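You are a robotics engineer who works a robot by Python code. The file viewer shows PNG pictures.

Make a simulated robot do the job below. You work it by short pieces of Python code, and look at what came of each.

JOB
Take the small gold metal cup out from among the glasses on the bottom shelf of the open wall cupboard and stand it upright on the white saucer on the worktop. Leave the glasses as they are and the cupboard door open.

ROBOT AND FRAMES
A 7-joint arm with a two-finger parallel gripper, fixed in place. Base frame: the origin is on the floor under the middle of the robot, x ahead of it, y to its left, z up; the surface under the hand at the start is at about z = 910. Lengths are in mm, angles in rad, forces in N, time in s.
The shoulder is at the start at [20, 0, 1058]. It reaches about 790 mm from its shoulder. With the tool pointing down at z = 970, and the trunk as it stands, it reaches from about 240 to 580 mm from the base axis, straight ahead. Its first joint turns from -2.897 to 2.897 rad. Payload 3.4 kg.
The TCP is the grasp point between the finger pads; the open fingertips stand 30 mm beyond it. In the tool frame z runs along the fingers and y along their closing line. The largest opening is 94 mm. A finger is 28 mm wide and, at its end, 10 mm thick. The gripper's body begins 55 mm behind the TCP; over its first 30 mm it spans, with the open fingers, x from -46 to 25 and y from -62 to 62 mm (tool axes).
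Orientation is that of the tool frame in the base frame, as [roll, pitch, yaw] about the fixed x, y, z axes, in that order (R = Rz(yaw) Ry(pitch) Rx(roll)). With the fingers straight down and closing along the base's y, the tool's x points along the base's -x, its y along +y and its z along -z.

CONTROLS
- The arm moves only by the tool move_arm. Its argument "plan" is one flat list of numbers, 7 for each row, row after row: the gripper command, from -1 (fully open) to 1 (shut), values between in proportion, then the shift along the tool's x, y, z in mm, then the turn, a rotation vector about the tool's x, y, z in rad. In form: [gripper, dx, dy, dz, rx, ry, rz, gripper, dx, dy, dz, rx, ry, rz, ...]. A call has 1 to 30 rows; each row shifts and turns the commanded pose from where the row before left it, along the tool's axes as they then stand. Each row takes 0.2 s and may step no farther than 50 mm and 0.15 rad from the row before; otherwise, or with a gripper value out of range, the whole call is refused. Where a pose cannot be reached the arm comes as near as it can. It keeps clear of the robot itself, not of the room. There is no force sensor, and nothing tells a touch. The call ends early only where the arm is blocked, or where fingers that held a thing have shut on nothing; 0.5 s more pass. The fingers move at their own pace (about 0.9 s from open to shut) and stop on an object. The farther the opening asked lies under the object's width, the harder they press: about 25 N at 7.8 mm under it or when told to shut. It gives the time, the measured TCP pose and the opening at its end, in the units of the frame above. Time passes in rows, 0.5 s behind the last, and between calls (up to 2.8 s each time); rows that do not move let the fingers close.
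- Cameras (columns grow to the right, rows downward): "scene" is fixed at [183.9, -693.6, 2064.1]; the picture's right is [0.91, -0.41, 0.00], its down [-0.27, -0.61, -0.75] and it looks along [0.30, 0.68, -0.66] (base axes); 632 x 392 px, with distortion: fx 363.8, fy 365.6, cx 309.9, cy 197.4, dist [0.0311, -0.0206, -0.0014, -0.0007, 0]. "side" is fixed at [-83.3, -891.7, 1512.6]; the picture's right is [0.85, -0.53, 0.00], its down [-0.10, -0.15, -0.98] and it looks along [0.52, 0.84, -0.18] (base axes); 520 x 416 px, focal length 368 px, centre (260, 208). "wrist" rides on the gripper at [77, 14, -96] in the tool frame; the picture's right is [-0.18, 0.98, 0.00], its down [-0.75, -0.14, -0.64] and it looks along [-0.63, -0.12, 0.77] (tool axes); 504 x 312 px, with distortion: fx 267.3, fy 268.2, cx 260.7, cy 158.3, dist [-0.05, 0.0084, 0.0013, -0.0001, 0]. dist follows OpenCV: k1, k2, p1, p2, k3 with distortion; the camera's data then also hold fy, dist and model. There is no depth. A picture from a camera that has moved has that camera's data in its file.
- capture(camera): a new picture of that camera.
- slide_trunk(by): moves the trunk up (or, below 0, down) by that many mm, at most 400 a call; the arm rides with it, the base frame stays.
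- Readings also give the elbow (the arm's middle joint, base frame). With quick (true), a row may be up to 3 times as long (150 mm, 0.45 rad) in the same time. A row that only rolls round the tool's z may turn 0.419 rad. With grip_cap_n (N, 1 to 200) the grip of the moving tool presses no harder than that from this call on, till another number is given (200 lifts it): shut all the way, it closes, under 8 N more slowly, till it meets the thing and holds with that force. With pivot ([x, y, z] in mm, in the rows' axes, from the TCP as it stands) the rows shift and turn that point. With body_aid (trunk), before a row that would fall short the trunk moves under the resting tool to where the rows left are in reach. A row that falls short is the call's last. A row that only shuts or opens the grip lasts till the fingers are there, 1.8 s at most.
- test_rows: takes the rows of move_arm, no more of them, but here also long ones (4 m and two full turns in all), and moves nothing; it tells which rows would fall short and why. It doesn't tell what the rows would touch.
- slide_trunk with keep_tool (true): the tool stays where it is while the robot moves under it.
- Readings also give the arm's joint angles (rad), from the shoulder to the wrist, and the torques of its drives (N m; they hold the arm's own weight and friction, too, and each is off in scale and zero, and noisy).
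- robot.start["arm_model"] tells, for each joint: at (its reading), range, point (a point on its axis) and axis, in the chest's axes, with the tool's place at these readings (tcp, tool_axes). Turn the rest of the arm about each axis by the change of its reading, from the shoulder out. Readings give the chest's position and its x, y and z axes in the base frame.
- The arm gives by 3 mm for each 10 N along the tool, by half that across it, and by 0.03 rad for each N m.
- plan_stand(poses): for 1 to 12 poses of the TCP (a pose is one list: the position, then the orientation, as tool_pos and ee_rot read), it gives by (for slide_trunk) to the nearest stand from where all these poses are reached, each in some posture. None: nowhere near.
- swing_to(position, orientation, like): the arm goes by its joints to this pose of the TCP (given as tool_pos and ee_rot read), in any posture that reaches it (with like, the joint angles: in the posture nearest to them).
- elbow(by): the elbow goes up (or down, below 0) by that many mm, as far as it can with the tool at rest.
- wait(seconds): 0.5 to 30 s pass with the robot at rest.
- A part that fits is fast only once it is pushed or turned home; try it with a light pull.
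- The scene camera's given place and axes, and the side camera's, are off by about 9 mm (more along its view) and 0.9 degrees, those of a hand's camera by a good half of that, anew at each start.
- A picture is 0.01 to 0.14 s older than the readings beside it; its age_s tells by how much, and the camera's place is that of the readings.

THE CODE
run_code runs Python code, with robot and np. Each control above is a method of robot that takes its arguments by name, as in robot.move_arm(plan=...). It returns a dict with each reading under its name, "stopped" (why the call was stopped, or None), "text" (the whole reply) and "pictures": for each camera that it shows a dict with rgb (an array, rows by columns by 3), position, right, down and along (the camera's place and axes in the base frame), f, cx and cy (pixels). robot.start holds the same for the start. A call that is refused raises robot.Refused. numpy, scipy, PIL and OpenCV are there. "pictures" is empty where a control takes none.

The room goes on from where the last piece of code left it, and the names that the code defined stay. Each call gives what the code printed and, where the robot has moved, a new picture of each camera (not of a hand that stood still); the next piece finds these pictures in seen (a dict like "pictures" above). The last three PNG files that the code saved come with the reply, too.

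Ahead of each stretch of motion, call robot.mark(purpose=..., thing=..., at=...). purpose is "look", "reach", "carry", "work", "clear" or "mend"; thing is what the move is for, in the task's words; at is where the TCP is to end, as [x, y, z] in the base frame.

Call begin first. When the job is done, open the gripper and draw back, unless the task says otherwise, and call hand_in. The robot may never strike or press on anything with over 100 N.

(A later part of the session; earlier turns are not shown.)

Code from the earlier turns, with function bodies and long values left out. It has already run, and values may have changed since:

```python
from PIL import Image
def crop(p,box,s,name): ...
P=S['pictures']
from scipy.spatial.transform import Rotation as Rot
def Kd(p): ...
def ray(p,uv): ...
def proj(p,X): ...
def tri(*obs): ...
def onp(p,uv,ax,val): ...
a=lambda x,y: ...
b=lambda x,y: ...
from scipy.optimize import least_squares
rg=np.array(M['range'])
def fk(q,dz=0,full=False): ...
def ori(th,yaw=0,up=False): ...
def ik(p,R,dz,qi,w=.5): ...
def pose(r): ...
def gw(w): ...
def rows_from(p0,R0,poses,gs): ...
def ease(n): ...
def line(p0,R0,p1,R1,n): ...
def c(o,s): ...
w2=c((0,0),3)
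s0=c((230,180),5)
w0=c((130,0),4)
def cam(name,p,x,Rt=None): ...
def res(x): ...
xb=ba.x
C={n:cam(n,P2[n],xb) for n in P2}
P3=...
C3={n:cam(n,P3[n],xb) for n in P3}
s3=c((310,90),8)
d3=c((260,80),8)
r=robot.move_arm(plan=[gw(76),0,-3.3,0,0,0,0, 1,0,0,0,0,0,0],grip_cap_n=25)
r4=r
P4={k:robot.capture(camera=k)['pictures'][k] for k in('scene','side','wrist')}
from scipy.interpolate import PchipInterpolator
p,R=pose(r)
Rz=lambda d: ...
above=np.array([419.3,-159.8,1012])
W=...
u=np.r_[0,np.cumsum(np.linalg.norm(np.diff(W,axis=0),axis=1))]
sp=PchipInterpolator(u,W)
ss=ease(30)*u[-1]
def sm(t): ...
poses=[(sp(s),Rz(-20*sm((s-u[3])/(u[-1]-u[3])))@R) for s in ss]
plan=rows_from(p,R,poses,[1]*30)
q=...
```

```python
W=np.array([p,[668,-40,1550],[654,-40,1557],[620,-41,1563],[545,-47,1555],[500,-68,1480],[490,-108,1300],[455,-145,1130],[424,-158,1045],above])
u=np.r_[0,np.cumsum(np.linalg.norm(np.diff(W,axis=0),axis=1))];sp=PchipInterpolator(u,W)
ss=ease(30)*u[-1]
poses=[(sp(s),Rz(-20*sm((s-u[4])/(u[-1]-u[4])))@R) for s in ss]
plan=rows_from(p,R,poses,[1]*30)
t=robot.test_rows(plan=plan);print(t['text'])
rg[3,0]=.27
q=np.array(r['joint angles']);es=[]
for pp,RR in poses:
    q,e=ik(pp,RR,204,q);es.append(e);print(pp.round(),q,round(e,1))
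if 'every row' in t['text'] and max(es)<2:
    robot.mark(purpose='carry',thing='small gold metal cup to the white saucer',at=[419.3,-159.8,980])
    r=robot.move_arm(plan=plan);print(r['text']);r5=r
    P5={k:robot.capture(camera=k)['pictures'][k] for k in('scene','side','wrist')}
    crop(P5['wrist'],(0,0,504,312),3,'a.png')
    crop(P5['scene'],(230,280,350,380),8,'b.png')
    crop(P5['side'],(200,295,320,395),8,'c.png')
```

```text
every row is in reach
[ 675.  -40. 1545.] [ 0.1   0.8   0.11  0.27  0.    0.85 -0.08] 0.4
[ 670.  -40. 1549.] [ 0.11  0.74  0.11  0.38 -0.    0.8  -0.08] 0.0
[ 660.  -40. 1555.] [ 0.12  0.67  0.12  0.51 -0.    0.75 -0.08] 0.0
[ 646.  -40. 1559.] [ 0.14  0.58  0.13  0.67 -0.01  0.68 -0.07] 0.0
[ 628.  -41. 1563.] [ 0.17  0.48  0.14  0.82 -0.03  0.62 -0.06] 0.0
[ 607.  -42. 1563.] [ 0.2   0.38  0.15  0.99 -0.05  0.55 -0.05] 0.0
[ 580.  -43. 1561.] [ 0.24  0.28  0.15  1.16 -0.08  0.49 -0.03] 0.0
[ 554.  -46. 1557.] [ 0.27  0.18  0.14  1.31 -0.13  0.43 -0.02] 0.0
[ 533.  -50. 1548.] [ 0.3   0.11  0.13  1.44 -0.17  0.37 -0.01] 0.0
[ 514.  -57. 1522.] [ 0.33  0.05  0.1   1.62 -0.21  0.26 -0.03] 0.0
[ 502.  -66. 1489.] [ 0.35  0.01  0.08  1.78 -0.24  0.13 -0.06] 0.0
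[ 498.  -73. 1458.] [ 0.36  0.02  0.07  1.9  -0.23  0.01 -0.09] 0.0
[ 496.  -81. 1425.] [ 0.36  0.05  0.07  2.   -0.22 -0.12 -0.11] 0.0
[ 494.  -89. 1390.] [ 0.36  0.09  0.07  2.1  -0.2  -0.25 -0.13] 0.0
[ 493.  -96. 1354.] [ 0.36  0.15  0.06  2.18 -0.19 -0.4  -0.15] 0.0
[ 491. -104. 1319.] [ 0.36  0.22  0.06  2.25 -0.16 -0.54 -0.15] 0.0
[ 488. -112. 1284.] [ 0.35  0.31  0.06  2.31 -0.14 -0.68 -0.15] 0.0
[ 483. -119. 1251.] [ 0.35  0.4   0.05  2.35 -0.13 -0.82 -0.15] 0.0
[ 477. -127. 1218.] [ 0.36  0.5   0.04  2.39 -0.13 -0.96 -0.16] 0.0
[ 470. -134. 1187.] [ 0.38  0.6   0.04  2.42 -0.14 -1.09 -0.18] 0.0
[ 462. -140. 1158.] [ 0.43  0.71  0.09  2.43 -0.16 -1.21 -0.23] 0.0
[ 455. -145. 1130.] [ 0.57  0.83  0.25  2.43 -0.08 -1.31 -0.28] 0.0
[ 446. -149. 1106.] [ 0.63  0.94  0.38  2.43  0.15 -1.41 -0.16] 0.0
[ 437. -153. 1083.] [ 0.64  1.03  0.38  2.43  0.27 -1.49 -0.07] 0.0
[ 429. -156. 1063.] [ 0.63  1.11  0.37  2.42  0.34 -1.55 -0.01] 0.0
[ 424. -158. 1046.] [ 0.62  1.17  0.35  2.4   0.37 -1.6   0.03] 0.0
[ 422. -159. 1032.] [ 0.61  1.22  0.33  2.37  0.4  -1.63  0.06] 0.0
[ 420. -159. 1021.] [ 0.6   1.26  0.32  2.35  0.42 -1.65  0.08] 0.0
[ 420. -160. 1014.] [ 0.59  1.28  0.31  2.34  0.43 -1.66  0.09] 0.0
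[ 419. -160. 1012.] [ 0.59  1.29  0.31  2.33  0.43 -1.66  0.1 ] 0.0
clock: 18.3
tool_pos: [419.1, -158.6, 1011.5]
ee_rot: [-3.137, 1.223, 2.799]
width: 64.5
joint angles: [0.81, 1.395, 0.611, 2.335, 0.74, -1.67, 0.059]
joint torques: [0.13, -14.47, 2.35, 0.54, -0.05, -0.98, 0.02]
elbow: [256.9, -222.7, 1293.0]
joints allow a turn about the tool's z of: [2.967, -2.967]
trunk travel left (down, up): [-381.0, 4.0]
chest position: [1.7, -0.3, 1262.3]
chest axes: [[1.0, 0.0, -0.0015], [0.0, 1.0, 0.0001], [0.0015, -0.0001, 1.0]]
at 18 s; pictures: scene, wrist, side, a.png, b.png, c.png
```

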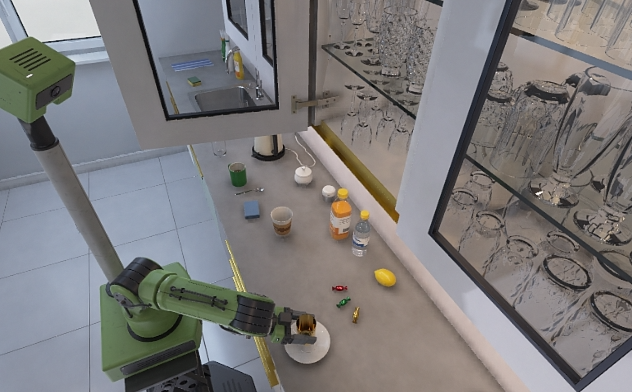

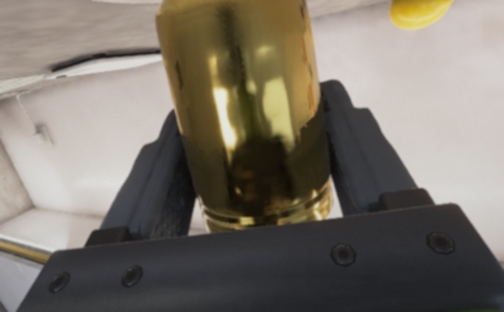

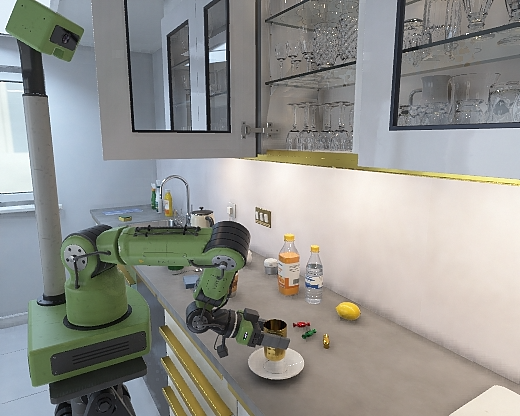

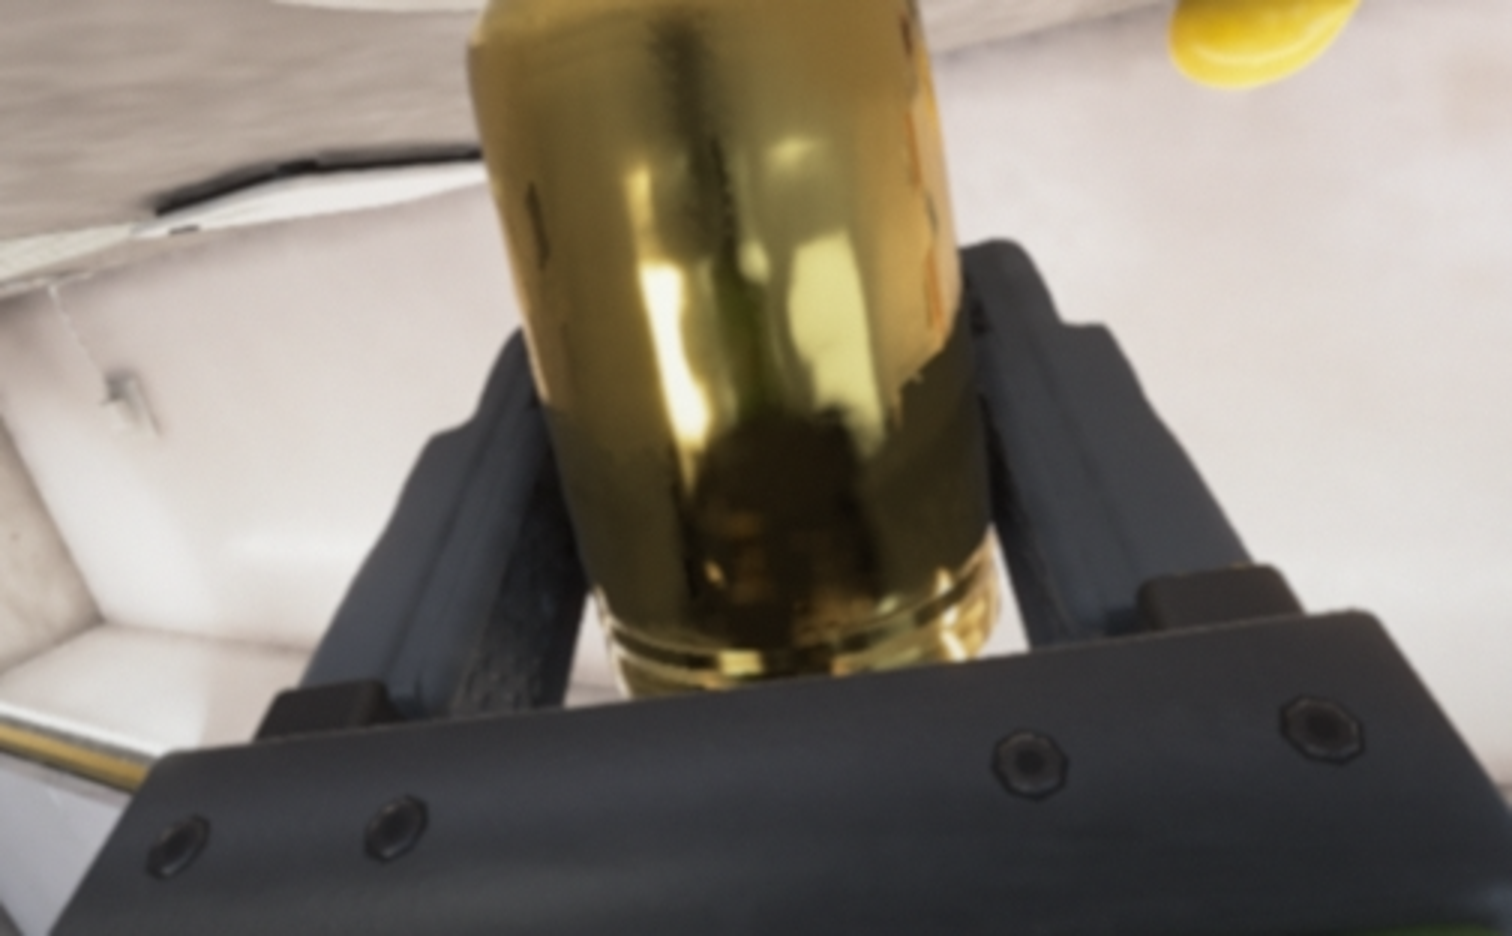

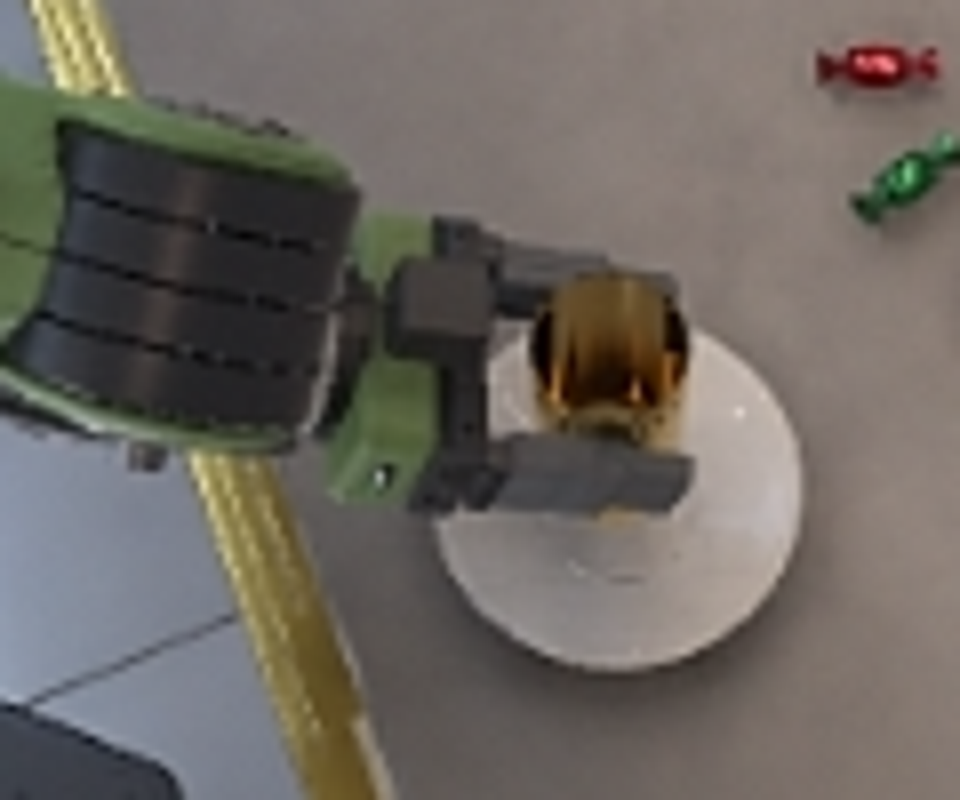

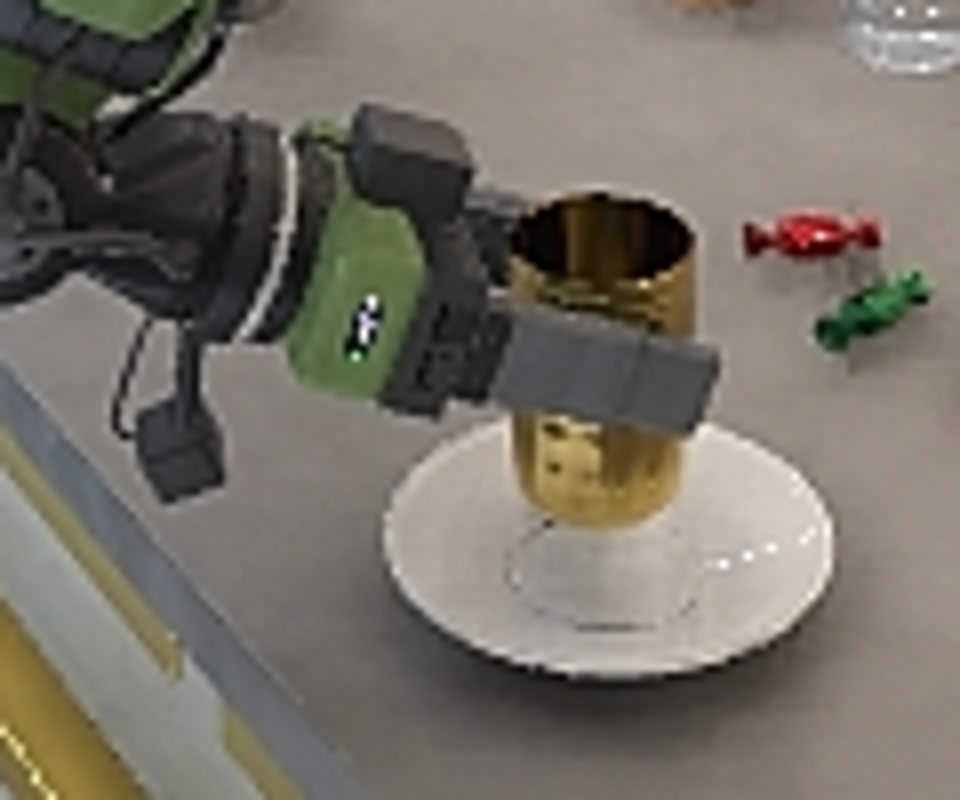

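```python
s5=c((230,280),8);d5=c((200,295),8)
C5={n:cam(n,P5[n],xb) for n in P5}
p,R=pose(r);p4,R4=pose(r4)
top_t=R4.T@(np.array([682,-40.3,1571.4])-p4)
print('pred top',p+R@top_t)
top=tri((C5['scene'],s5(610,343)),(C5['side'],d5(603,238)));print('top',top)
well=tri((C5['scene'],s0(385,814)),(C5['side'],d5(605,571)));print('well',well)
rim=tri((C5['scene'],s0(385,806)),(C5['side'],d5(608,535)));print('rim',rim)
from PIL import ImageDraw
def over(n,o,box,circs,name,Pn):
    im=Image.fromarray(Pn[n]['rgb']).crop(box);im=im.resize((im.width*12,im.height*12),Image.BICUBIC);d=ImageDraw.Draw(im)
    for cc,rr,col in circs:
        an=np.linspace(0,2*np.pi,40);X=np.array(cc)+np.stack([rr*np.cos(an),rr*np.sin(an),0*an],1)
        for x,y in (proj(C5[n],X)+.5-box[:2])*12:d.ellipse([x-1.5,y-1.5,x+1.5,y+1.5],fill=col)
    im.save(name)
ci=[(top[0],31.5,'red'),(top[0]-[0,0,92],23,'red'),(top[0]-[0,0,84],28.5,'cyan'),(well[0],34,'blue'),(np.r_[well[0][:2],rim[0][2]],76,'green')]
over('side',0,(240,310,312,388),ci,'a.png',P5);over('scene',0,(275,305,340,372),ci,'b.png',P5)
print(tri((C5['wrist'],w2(1268,18)),(cam('wrist',P['wrist'],xb),w0(652,825))))
print('rim far edge z',[onp(C5['wrist'],w2(420,9),0,x) for x in (450,460,470,480)])
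```

```text
pred top [ 423.88 -160.52 1039.61]
top (array([ 421.8, -160. , 1037.4]), [0.3, 0.3])
well (array([ 423.1, -162.4,  916.9]), [0.7, 0.7])
rim (array([ 422.3, -164.5,  931.8]), [0.3, 0.3])
(array([785.4, -57.6, 941.6]), [3.9, 3.9])
rim far edge z [array([ 450. , -228.3,  932.1]), array([ 460. , -237.7,  928.8]), array([ 470. , -247.2,  925.4]), array([ 480. , -256.6,  922. ])]
at 18 s; pictures: a.png, b.png
```

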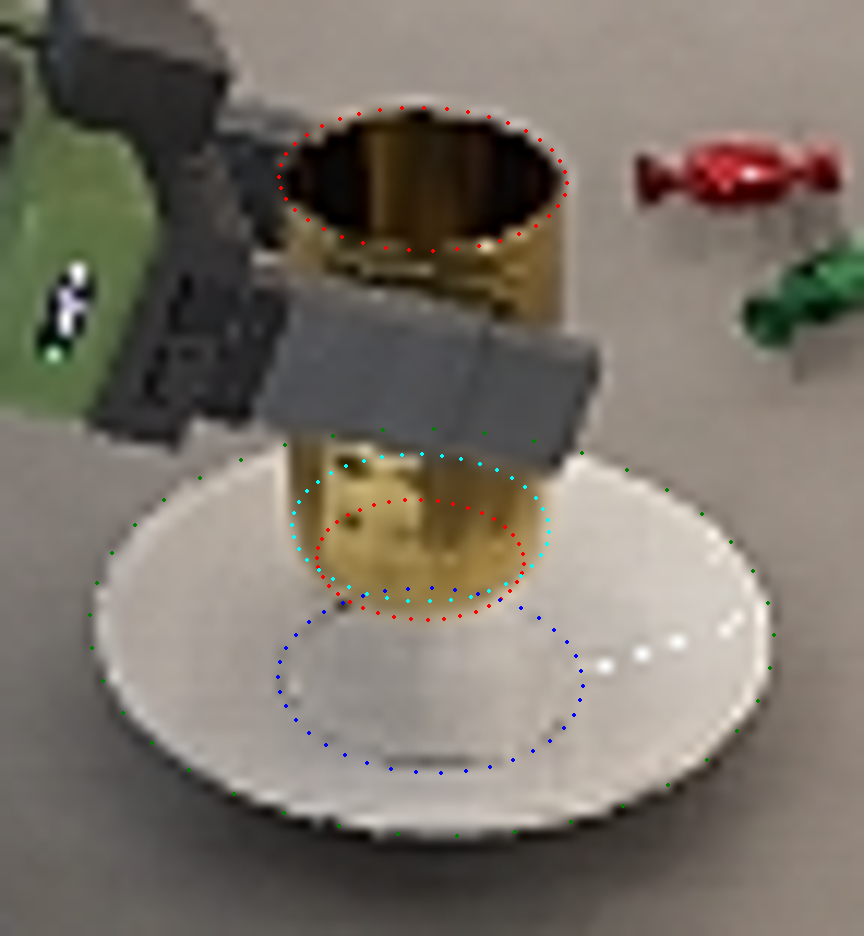

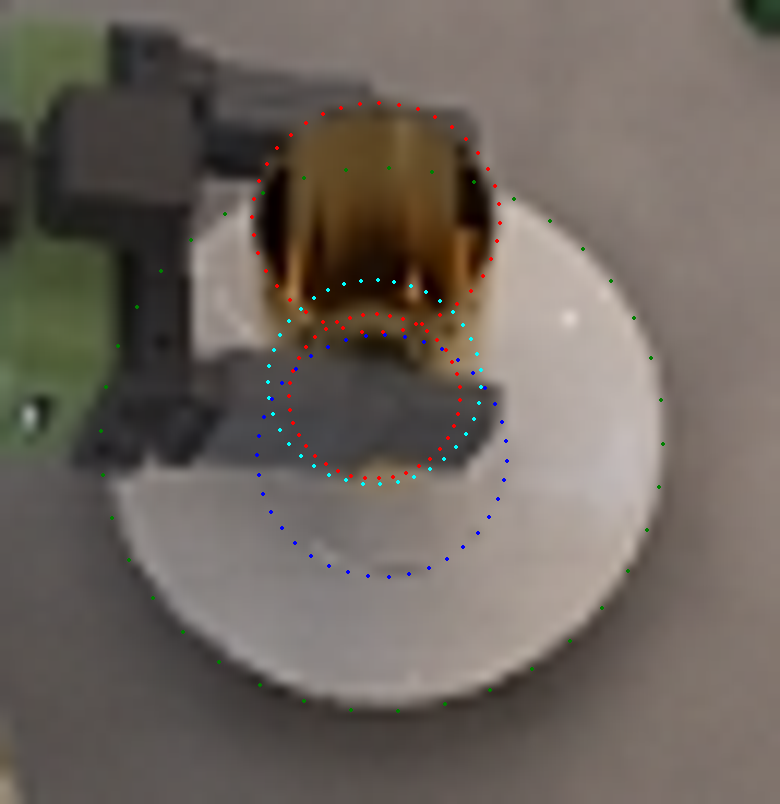

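```python
D=p+[1,-3,-30.5]
plan=rows_from(p,R,line(p,R,D,R,7),[1]*7)
robot.mark(purpose='carry',thing='small gold metal cup onto the white saucer',at=D.tolist())
r=robot.move_arm(plan=plan);print(D,r['text']);r6=r
P6={k:robot.capture(camera=k)['pictures'][k] for k in('scene','side','wrist')}
crop(P6['wrist'],(0,0,504,312),3,'a.png')
crop(P6['scene'],(230,280,350,380),8,'b.png')
crop(P6['side'],(200,295,320,395),8,'c.png')
```

```text
[ 420.1 -161.6  981. ] clock: 19.9
tool_pos: [421.5, -163.0, 982.4]
ee_rot: [-3.137, 1.225, 2.799]
width: 64.5
joint angles: [0.731, 1.464, 0.524, 2.239, 0.817, -1.696, 0.213]
joint torques: [0.11, -13.62, 1.76, 0.43, 0.05, -0.67, -0.02]
elbow: [270.6, -202.9, 1264.3]
joints allow a turn about the tool's z of: [2.793, -3.142]
trunk travel left (down, up): [-381.0, 4.0]
chest position: [1.7, -0.2, 1262.3]
chest axes: [[1.0, 0.0, -0.0014], [0.0, 1.0, 0.0001], [0.0014, -0.0001, 1.0]]
at 20 s; pictures: scene, wrist, side, a.png, b.png, c.png
```

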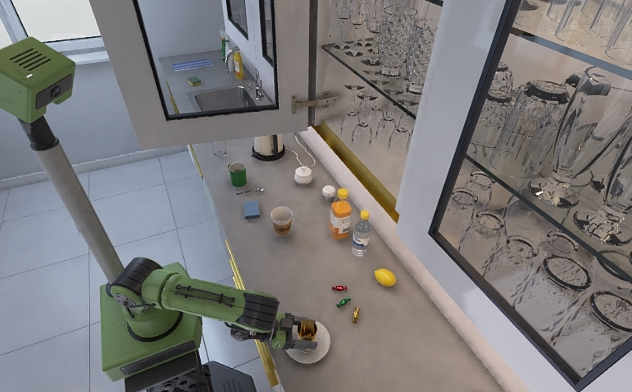

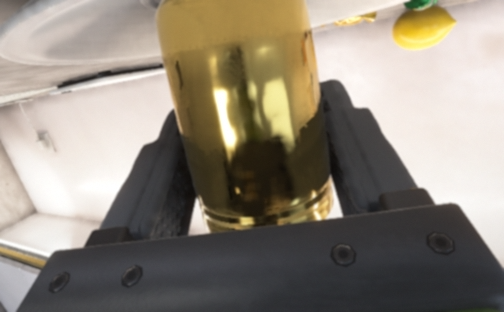

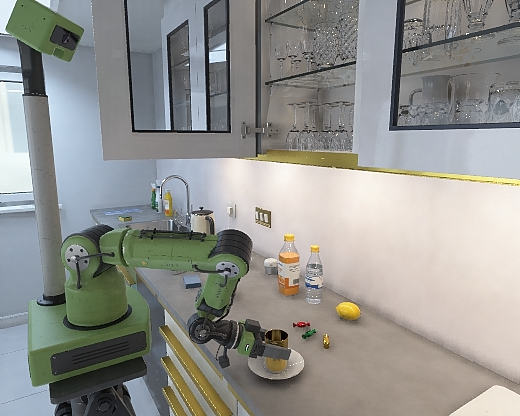

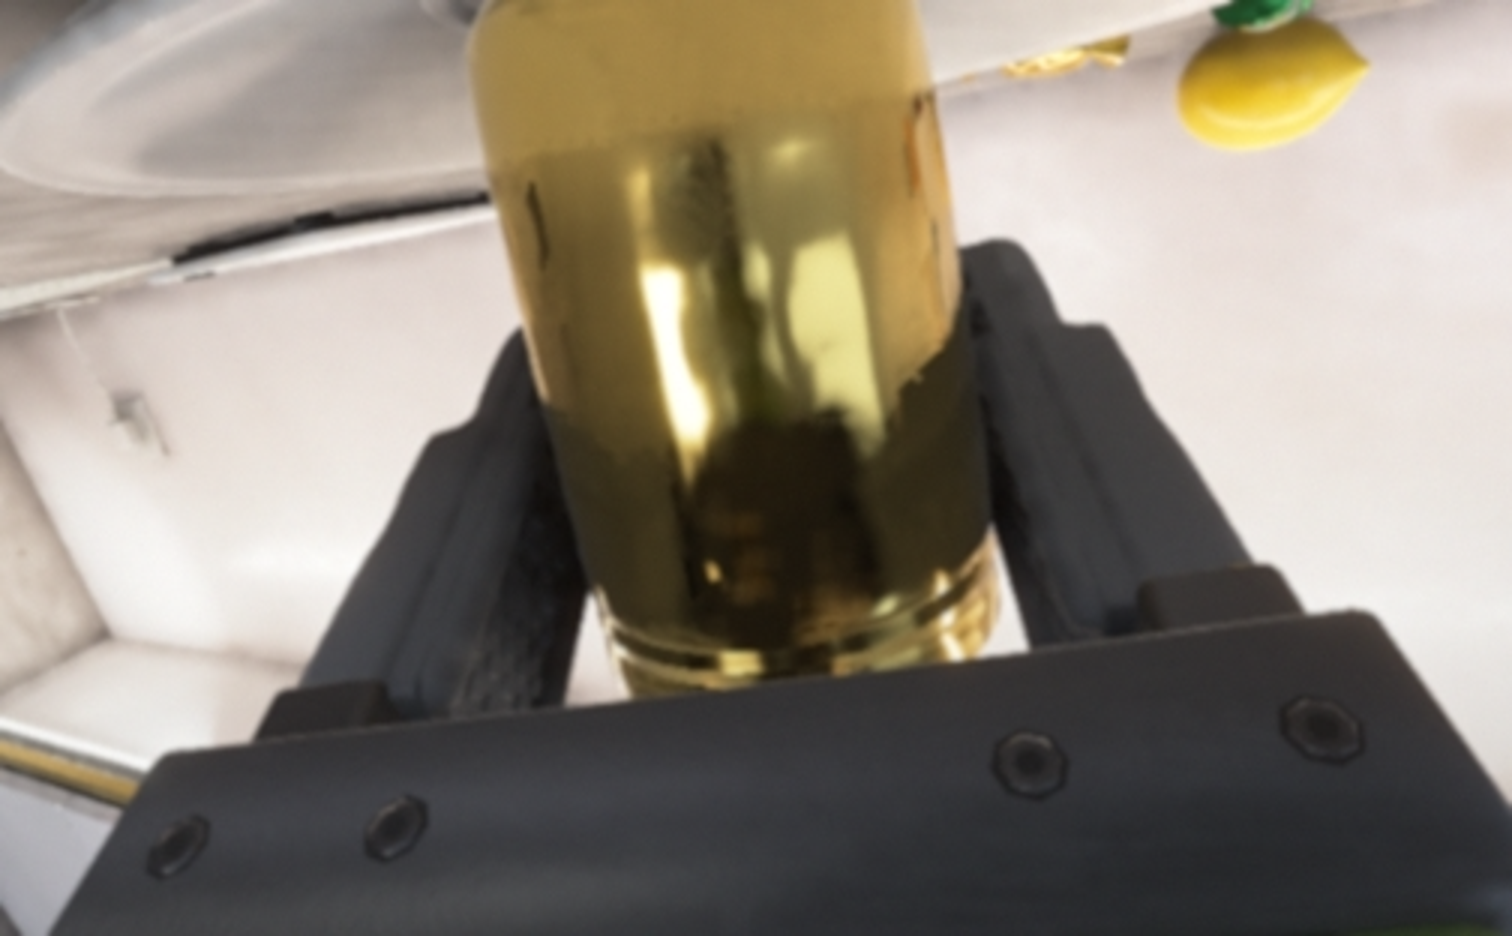

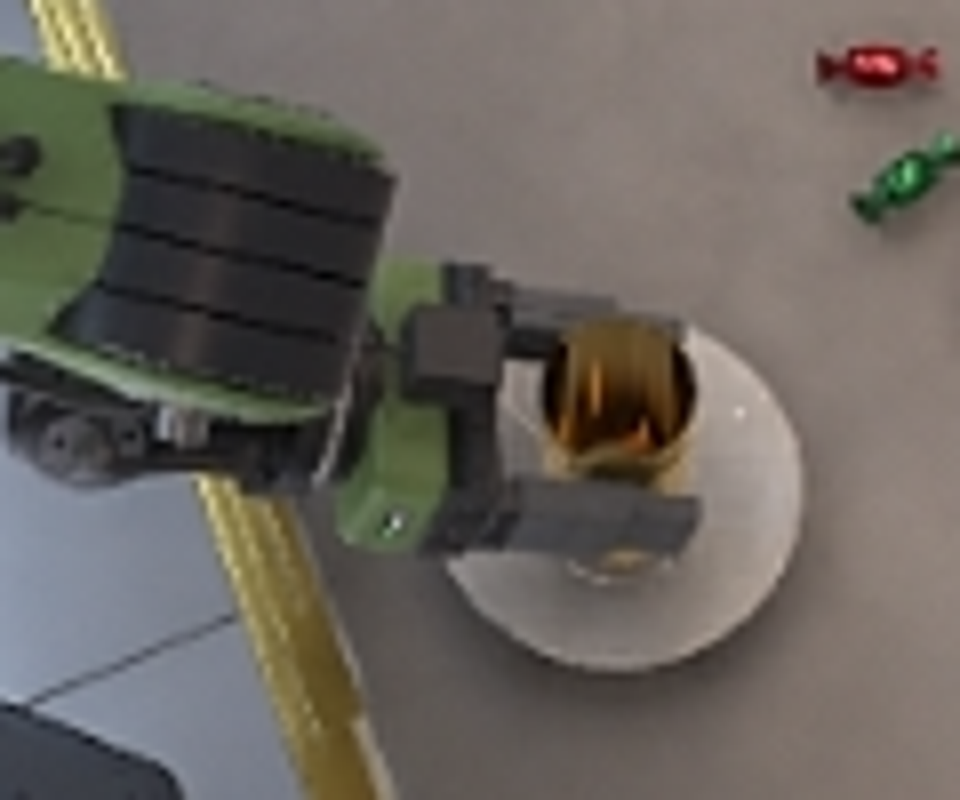

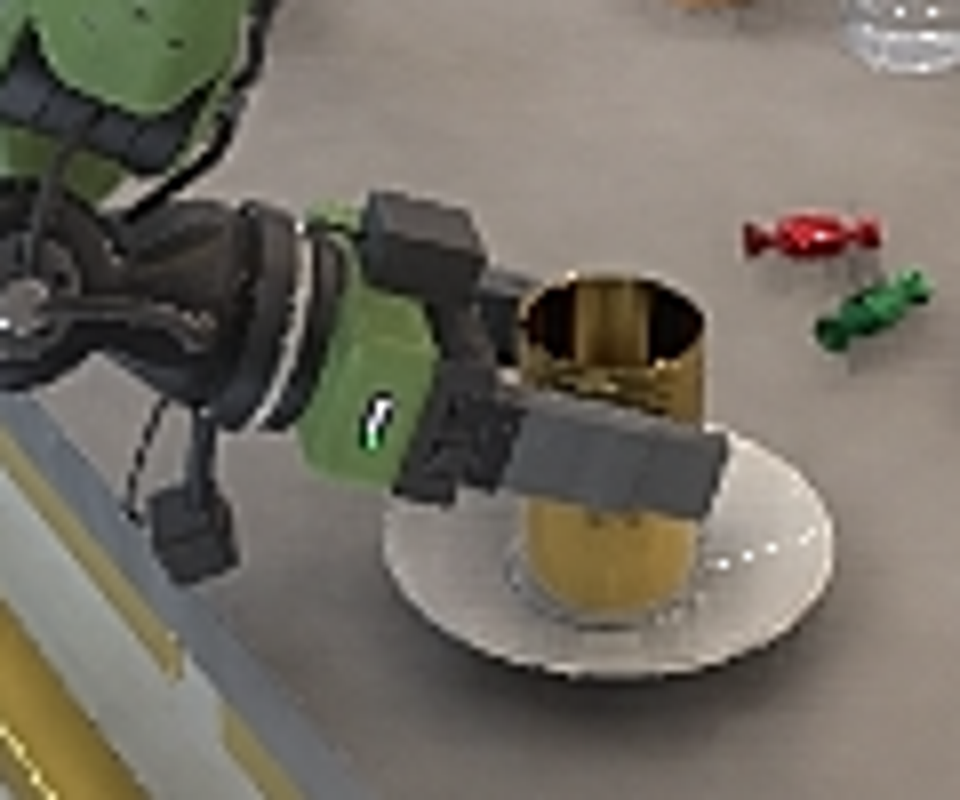

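```python
C6=cam('wrist',P6['wrist'],xb);C4=cam('wrist',P4['wrist'],xb)
p,R=pose(r);cc=p+R@top_t;print(cc,C6['position'])
# rim circle fit in the two near wrist views
rp=[(C6,w2(0,172)),(C6,w2(60,191)),(C6,w2(180,199)),(C6,w2(330,188)),(C6,w2(480,171)),(C6,w2(945,85)),(C6,w2(1100,40)),(C6,w2(1200,8)),(C6,w2(15,85)),(C6,w2(110,10)),(C5['wrist'],w2(420,9)),(C5['wrist'],w2(290,1))]
def f(x): return [np.linalg.norm((lambda o,v:o+v*(x[2]-o[2])/v[2])(*ray(cm,uv))[:2]-x[:2])-75.5 for cm,uv in rp]
s=least_squares(f,[424,-163,931]);print('rim',s.x,s.fun)
for z in (914,916,918,920):
    X=onp(C6,w2(428,12),2,z);print('well edge',z,np.linalg.norm(X[:2]-s.x[:2]))
print('shelf by glass foot',tri((C['wrist'],w2(478,120)),(C4,w2(203,158))),tri((C['wrist'],w2(597,262)),(C4,w2(440,383))))
print('shelf front edge',onp(C4,w2(40,17),0,644),onp(C['wrist'],w2(400,72),0,644))
print('cup base now',p[2]-(p4[2]-1479))
```

```text
[ 426.22 -164.9  1010.52] [ 324.63 -110.2   944.96]
rim [ 428.17 -160.79  931.26] [-0.77 -1.21 -0.49 -1.73  1.18  6.91 -4.01 -4.88  0.57  2.25 -1.4  -1.78]
well edge 914 38.51580152663515
well edge 916 35.19397326854317
well edge 918 33.6625094372762
well edge 920 34.16304039166433
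shelf by glass foot (array([ 734.6, -151.5, 1480.4]), [0.6, 0.6]) (array([ 756.8, -128.5, 1537.6]), [0.3, 0.3])
shelf front edge [ 644.   -92.9 1480.8] [ 644.  -130.9 1479.2]
cup base now 918.1
at 20 s; pictures: none, as the robot has not moved
```

```python
D=p+[-.5,.5,-3]
plan=rows_from(p,R,line(p,R,D,R,2),[1]*2)
robot.mark(purpose='carry',thing='small gold metal cup onto the white saucer',at=D.tolist())
r=robot.move_arm(plan=plan);print(D,r['text']);r7=r
P7={k:robot.capture(camera=k)['pictures'][k] for k in('side','wrist')}
crop(P7['wrist'],(0,0,504,312),3,'a.png')
crop(P7['side'],(200,295,320,395),8,'c.png')
```

```text
[ 421.  -162.5  979.4] clock: 20.6
tool_pos: [421.2, -162.5, 982.2]
ee_rot: [-3.13, 1.232, 2.804]
width: 64.5
joint angles: [0.735, 1.471, 0.525, 2.236, 0.812, -1.705, 0.201]
joint torques: [-0.05, -8.14, 0.47, 3.25, -0.03, 0.94, 0.14]
elbow: [271.1, -204.5, 1266.0]
joints allow a turn about the tool's z of: [2.793, -3.142]
trunk travel left (down, up): [-381.0, 4.0]
chest position: [0.3, -0.3, 1262.7]
chest axes: [[1.0, -0.0001, -0.0007], [0.0001, 1.0, 0.0001], [0.0007, -0.0001, 1.0]]
at 21 s; pictures: scene, wrist, side, a.png, c.png
```

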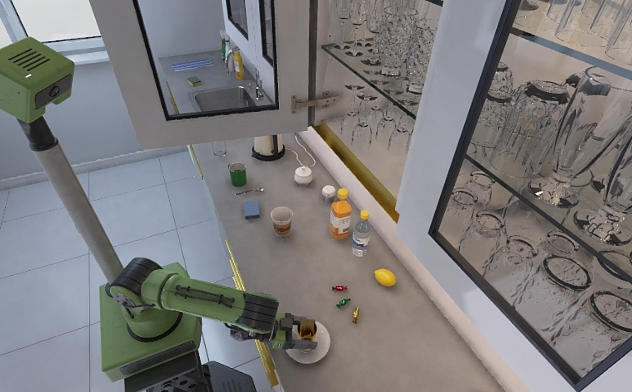

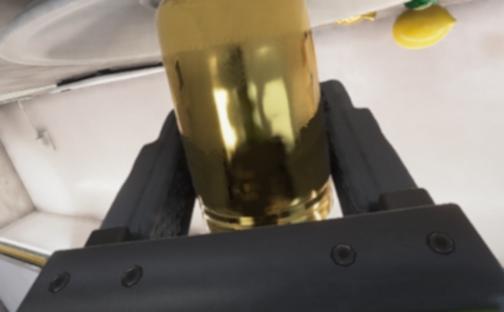

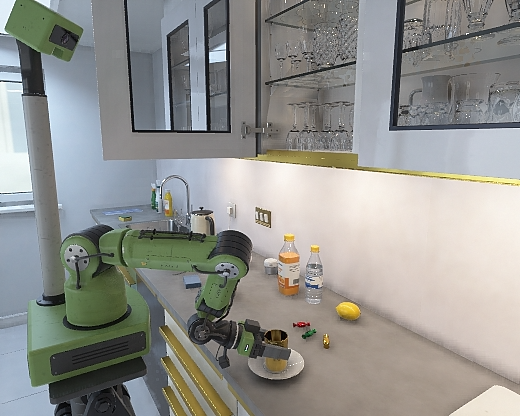

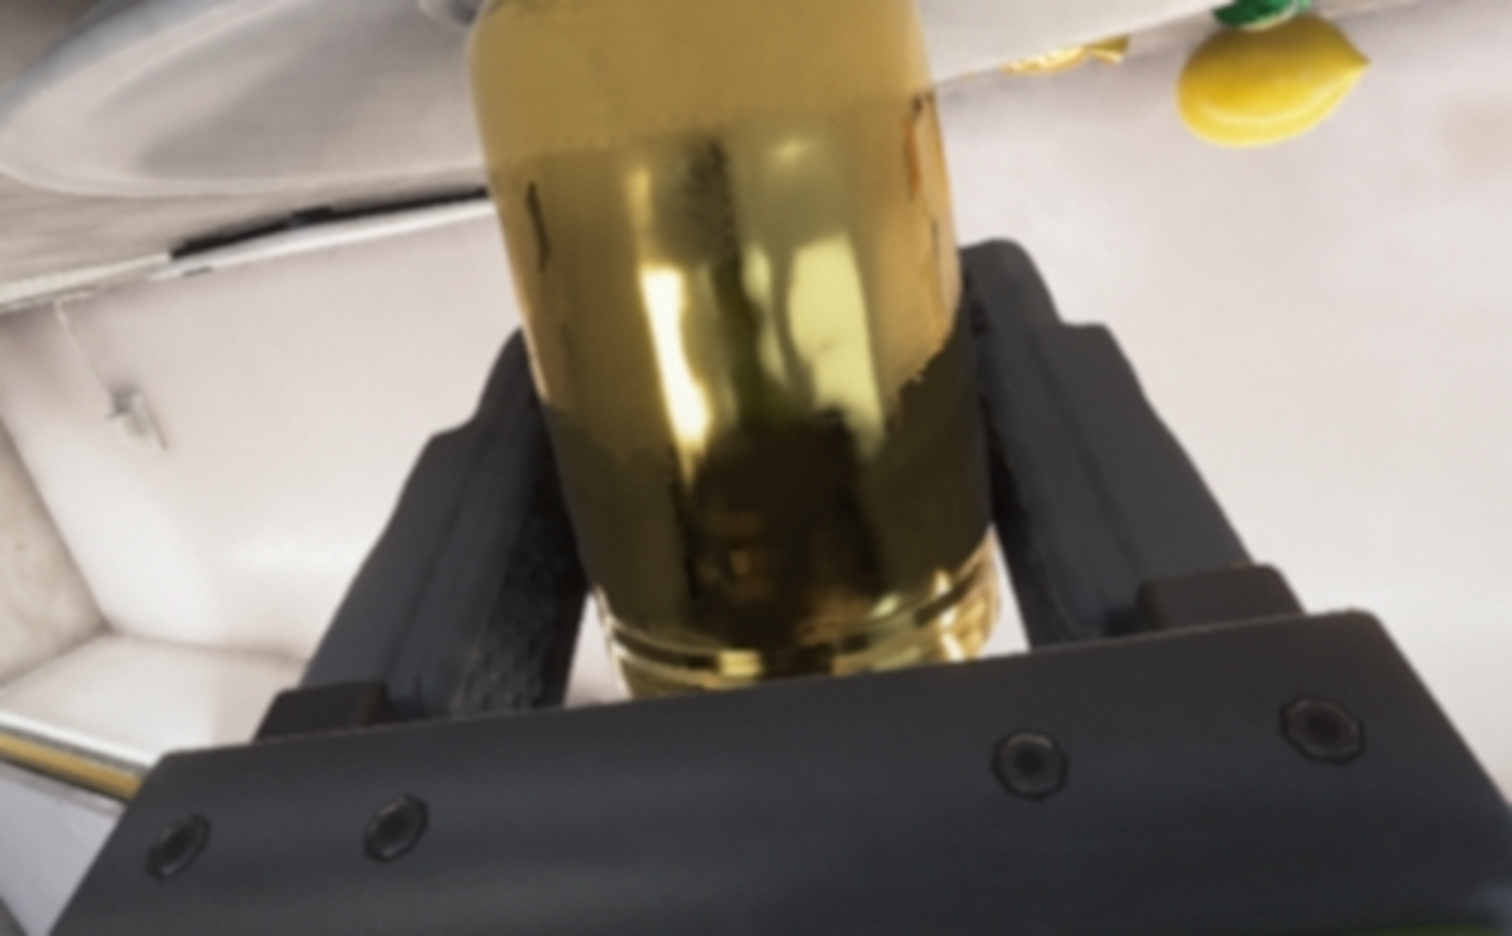

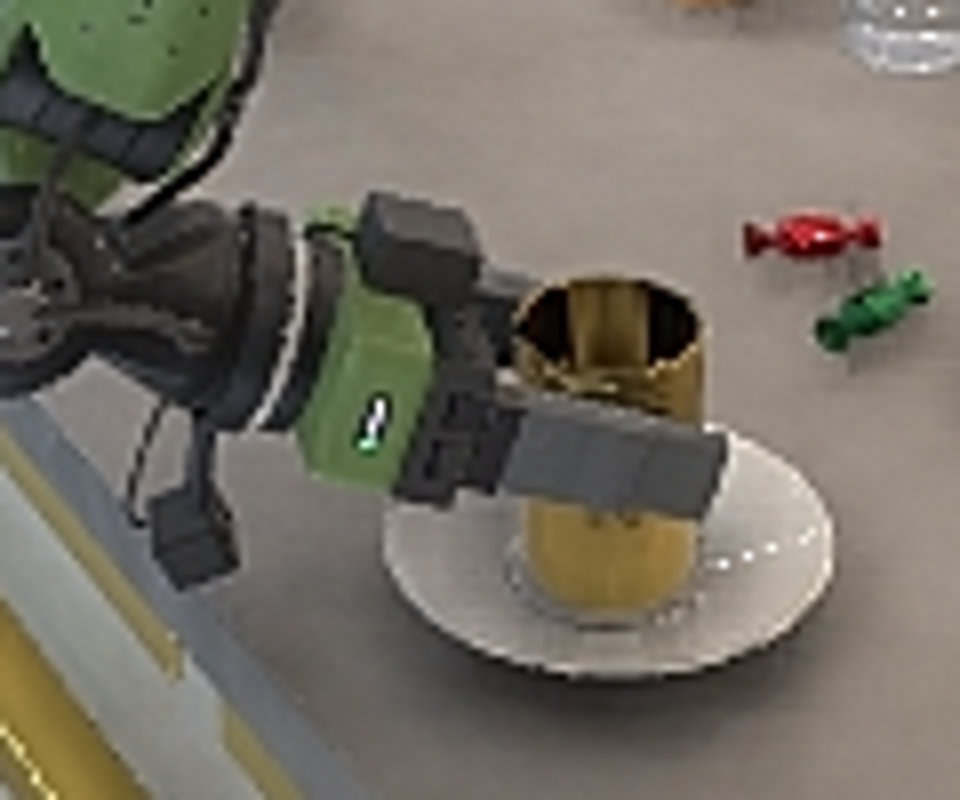

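```python
p,R=pose(r)
E=np.array([385,-149,1130.])
ps=line(p,R,E,ori(35,-20),9)
plan=[-1,0,0,0,0,0,0]+rows_from(p,R,ps,[-1]*9)
t=robot.test_rows(plan=plan);print(t['text'])
if 'every row' in t['text']:
    robot.mark(purpose='clear',thing='small gold metal cup',at=E.tolist())
    r=robot.move_arm(plan=plan);print(r['text'])
    P8={k:robot.capture(camera=k)['pictures'][k] for k in('scene','side','wrist')}
    crop(P8['side'],(190,265,330,395),7,'a.png')
    def pair(n,box,s,name):
        A=np.hstack([np.array(Image.fromarray(Q[n]['rgb']).crop(box)) for Q in (P,P8)]);im=Image.fromarray(A);im.resize((im.width*s,im.height*s),Image.BICUBIC).save(name)
    pair('scene',(280,40,440,200),5,'b.png');pair('side',(230,50,370,170),5,'c.png')
```

```text
would fall short: row 8, 9, 10 (row 8: joint 4 at its end (1 is at the shoulder); short by 22.0 mm and 0.035 rad; the last pose is in reach with the trunk moved by -100.0 mm; with body_aid the robot looks for a place from which the rows are in reach)
at 21 s; pictures: scene, wrist, side
```

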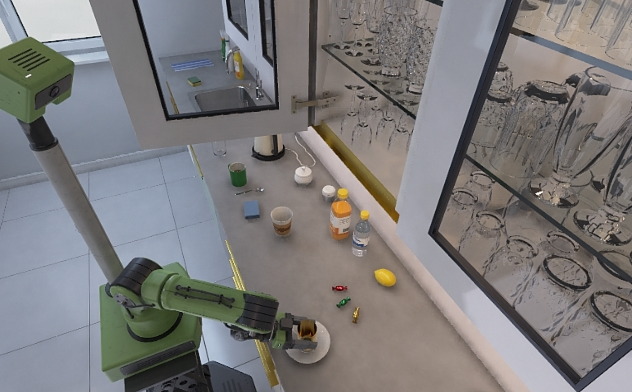

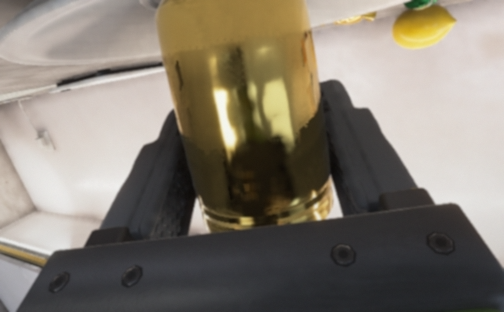

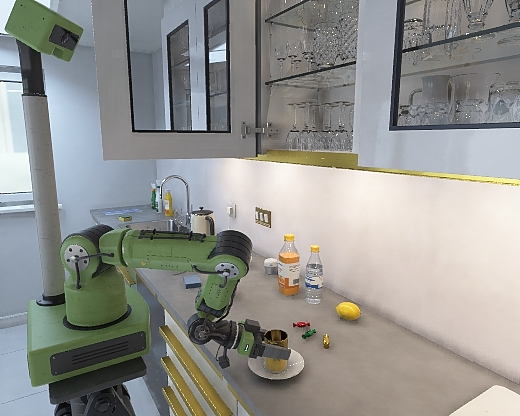

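```python
E=np.array([412,-159,1150.])
ps=line(p,R,E,ori(45,-20),10)
plan=[-1,0,0,0,0,0,0]+rows_from(p,R,ps,[-1]*10)
t=robot.test_rows(plan=plan);print(t['text'])
if 'every row' in t['text']:
    robot.mark(purpose='clear',thing='small gold metal cup',at=E.tolist())
    r=robot.move_arm(plan=plan);print(r['text'])
    P8={k:robot.capture(camera=k)['pictures'][k] for k in('scene','side','wrist')}
    crop(P8['side'],(190,265,330,395),7,'a.png')
    def pair(n,box,s,name):
        A=np.hstack([np.array(Image.fromarray(Q[n]['rgb']).crop(box)) for Q in (P,P8)]);im=Image.fromarray(A);im.resize((im.width*s,im.height*s),Image.BICUBIC).save(name)
    pair('scene',(280,40,440,200),5,'b.png');pair('side',(230,50,370,170),5,'c.png')
```

```text
every row is in reach
clock: 23.6
tool_pos: [411.8, -160.7, 1145.4]
ee_rot: [3.129, 0.778, 2.78]
width: 93.5
joint angles: [0.906, 0.572, 0.709, 2.409, 0.34, -0.518, -0.031]
joint torques: [0.41, -10.58, 1.49, -3.7, -0.19, -0.63, 0.0]
elbow: [158.6, -140.6, 1516.1]
joints allow a turn about the tool's z of: [2.967, -2.967]
trunk travel left (down, up): [-381.0, 4.0]
chest position: [0.7, -0.0, 1262.6]
chest axes: [[1.0, 0.0, -0.0011], [0.0, 1.0, -0.0001], [0.0011, 0.0001, 1.0]]
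at 24 s; pictures: scene, wrist, side, a.png, b.png, c.png
```

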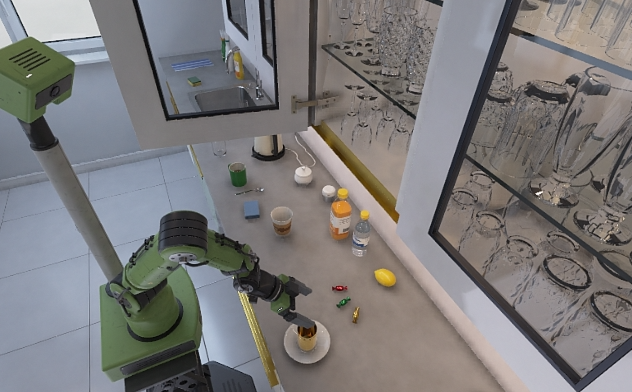

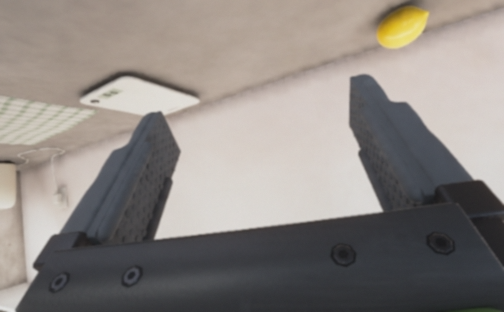

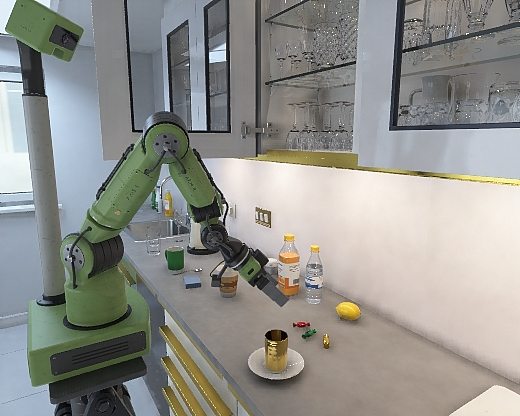

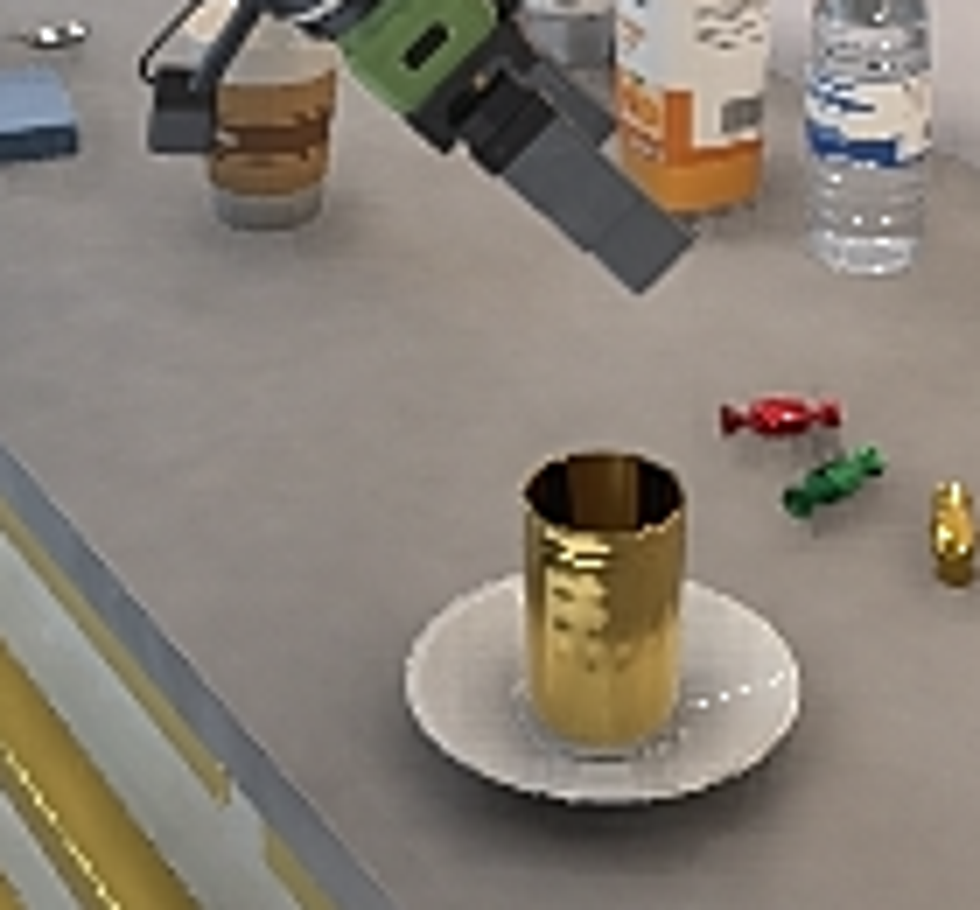

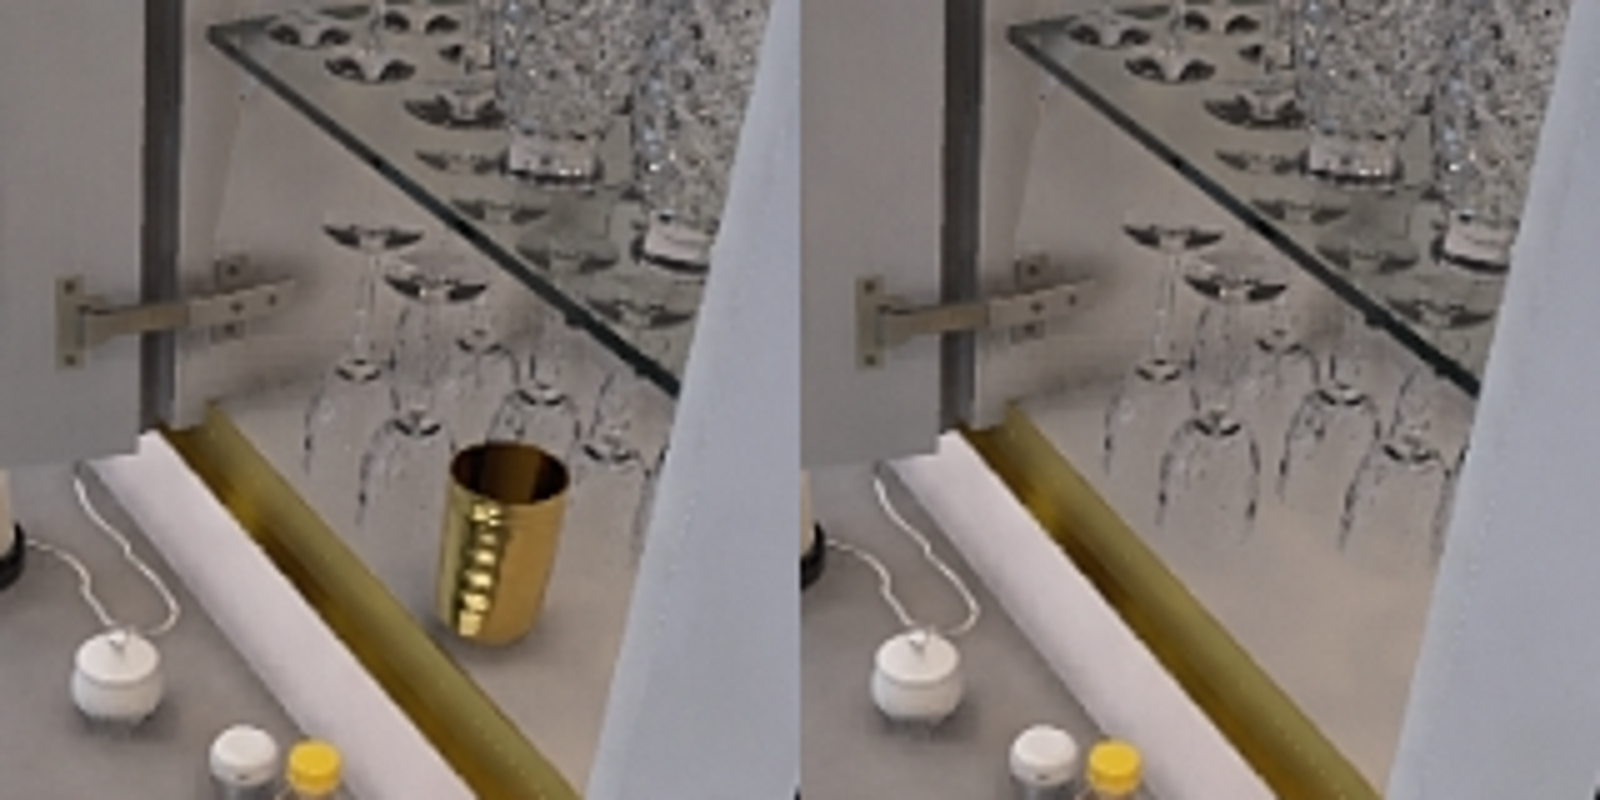

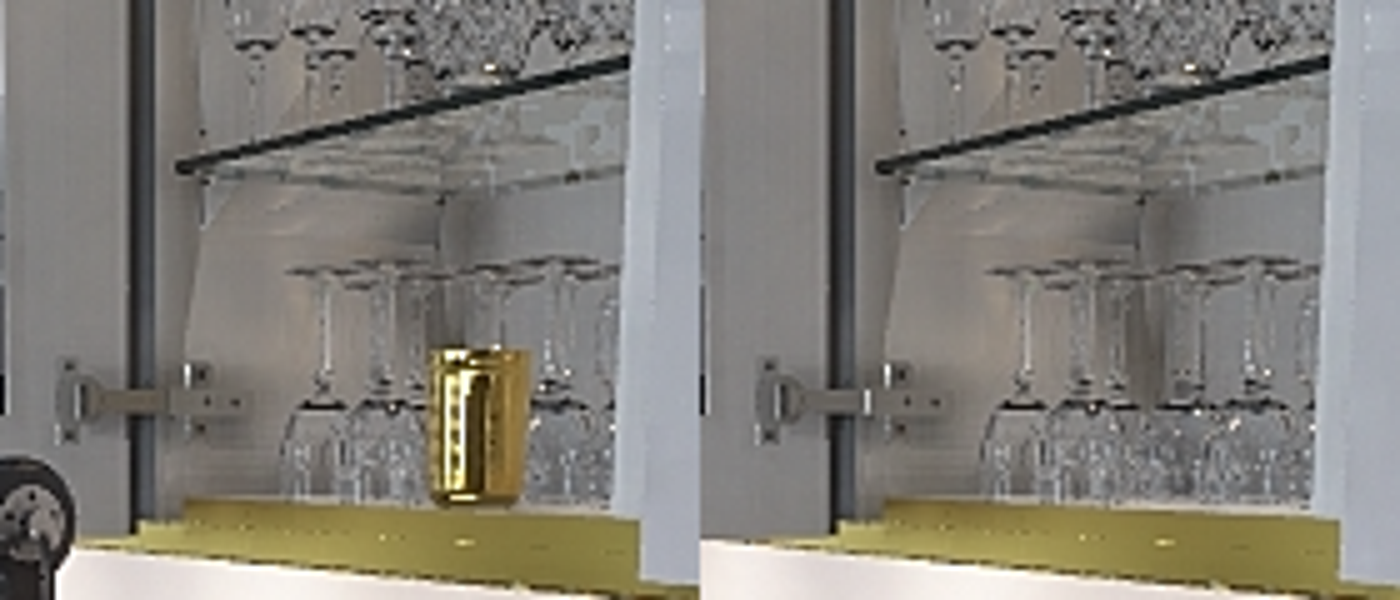

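Request:
hand_in()

```text
Handed in.
```

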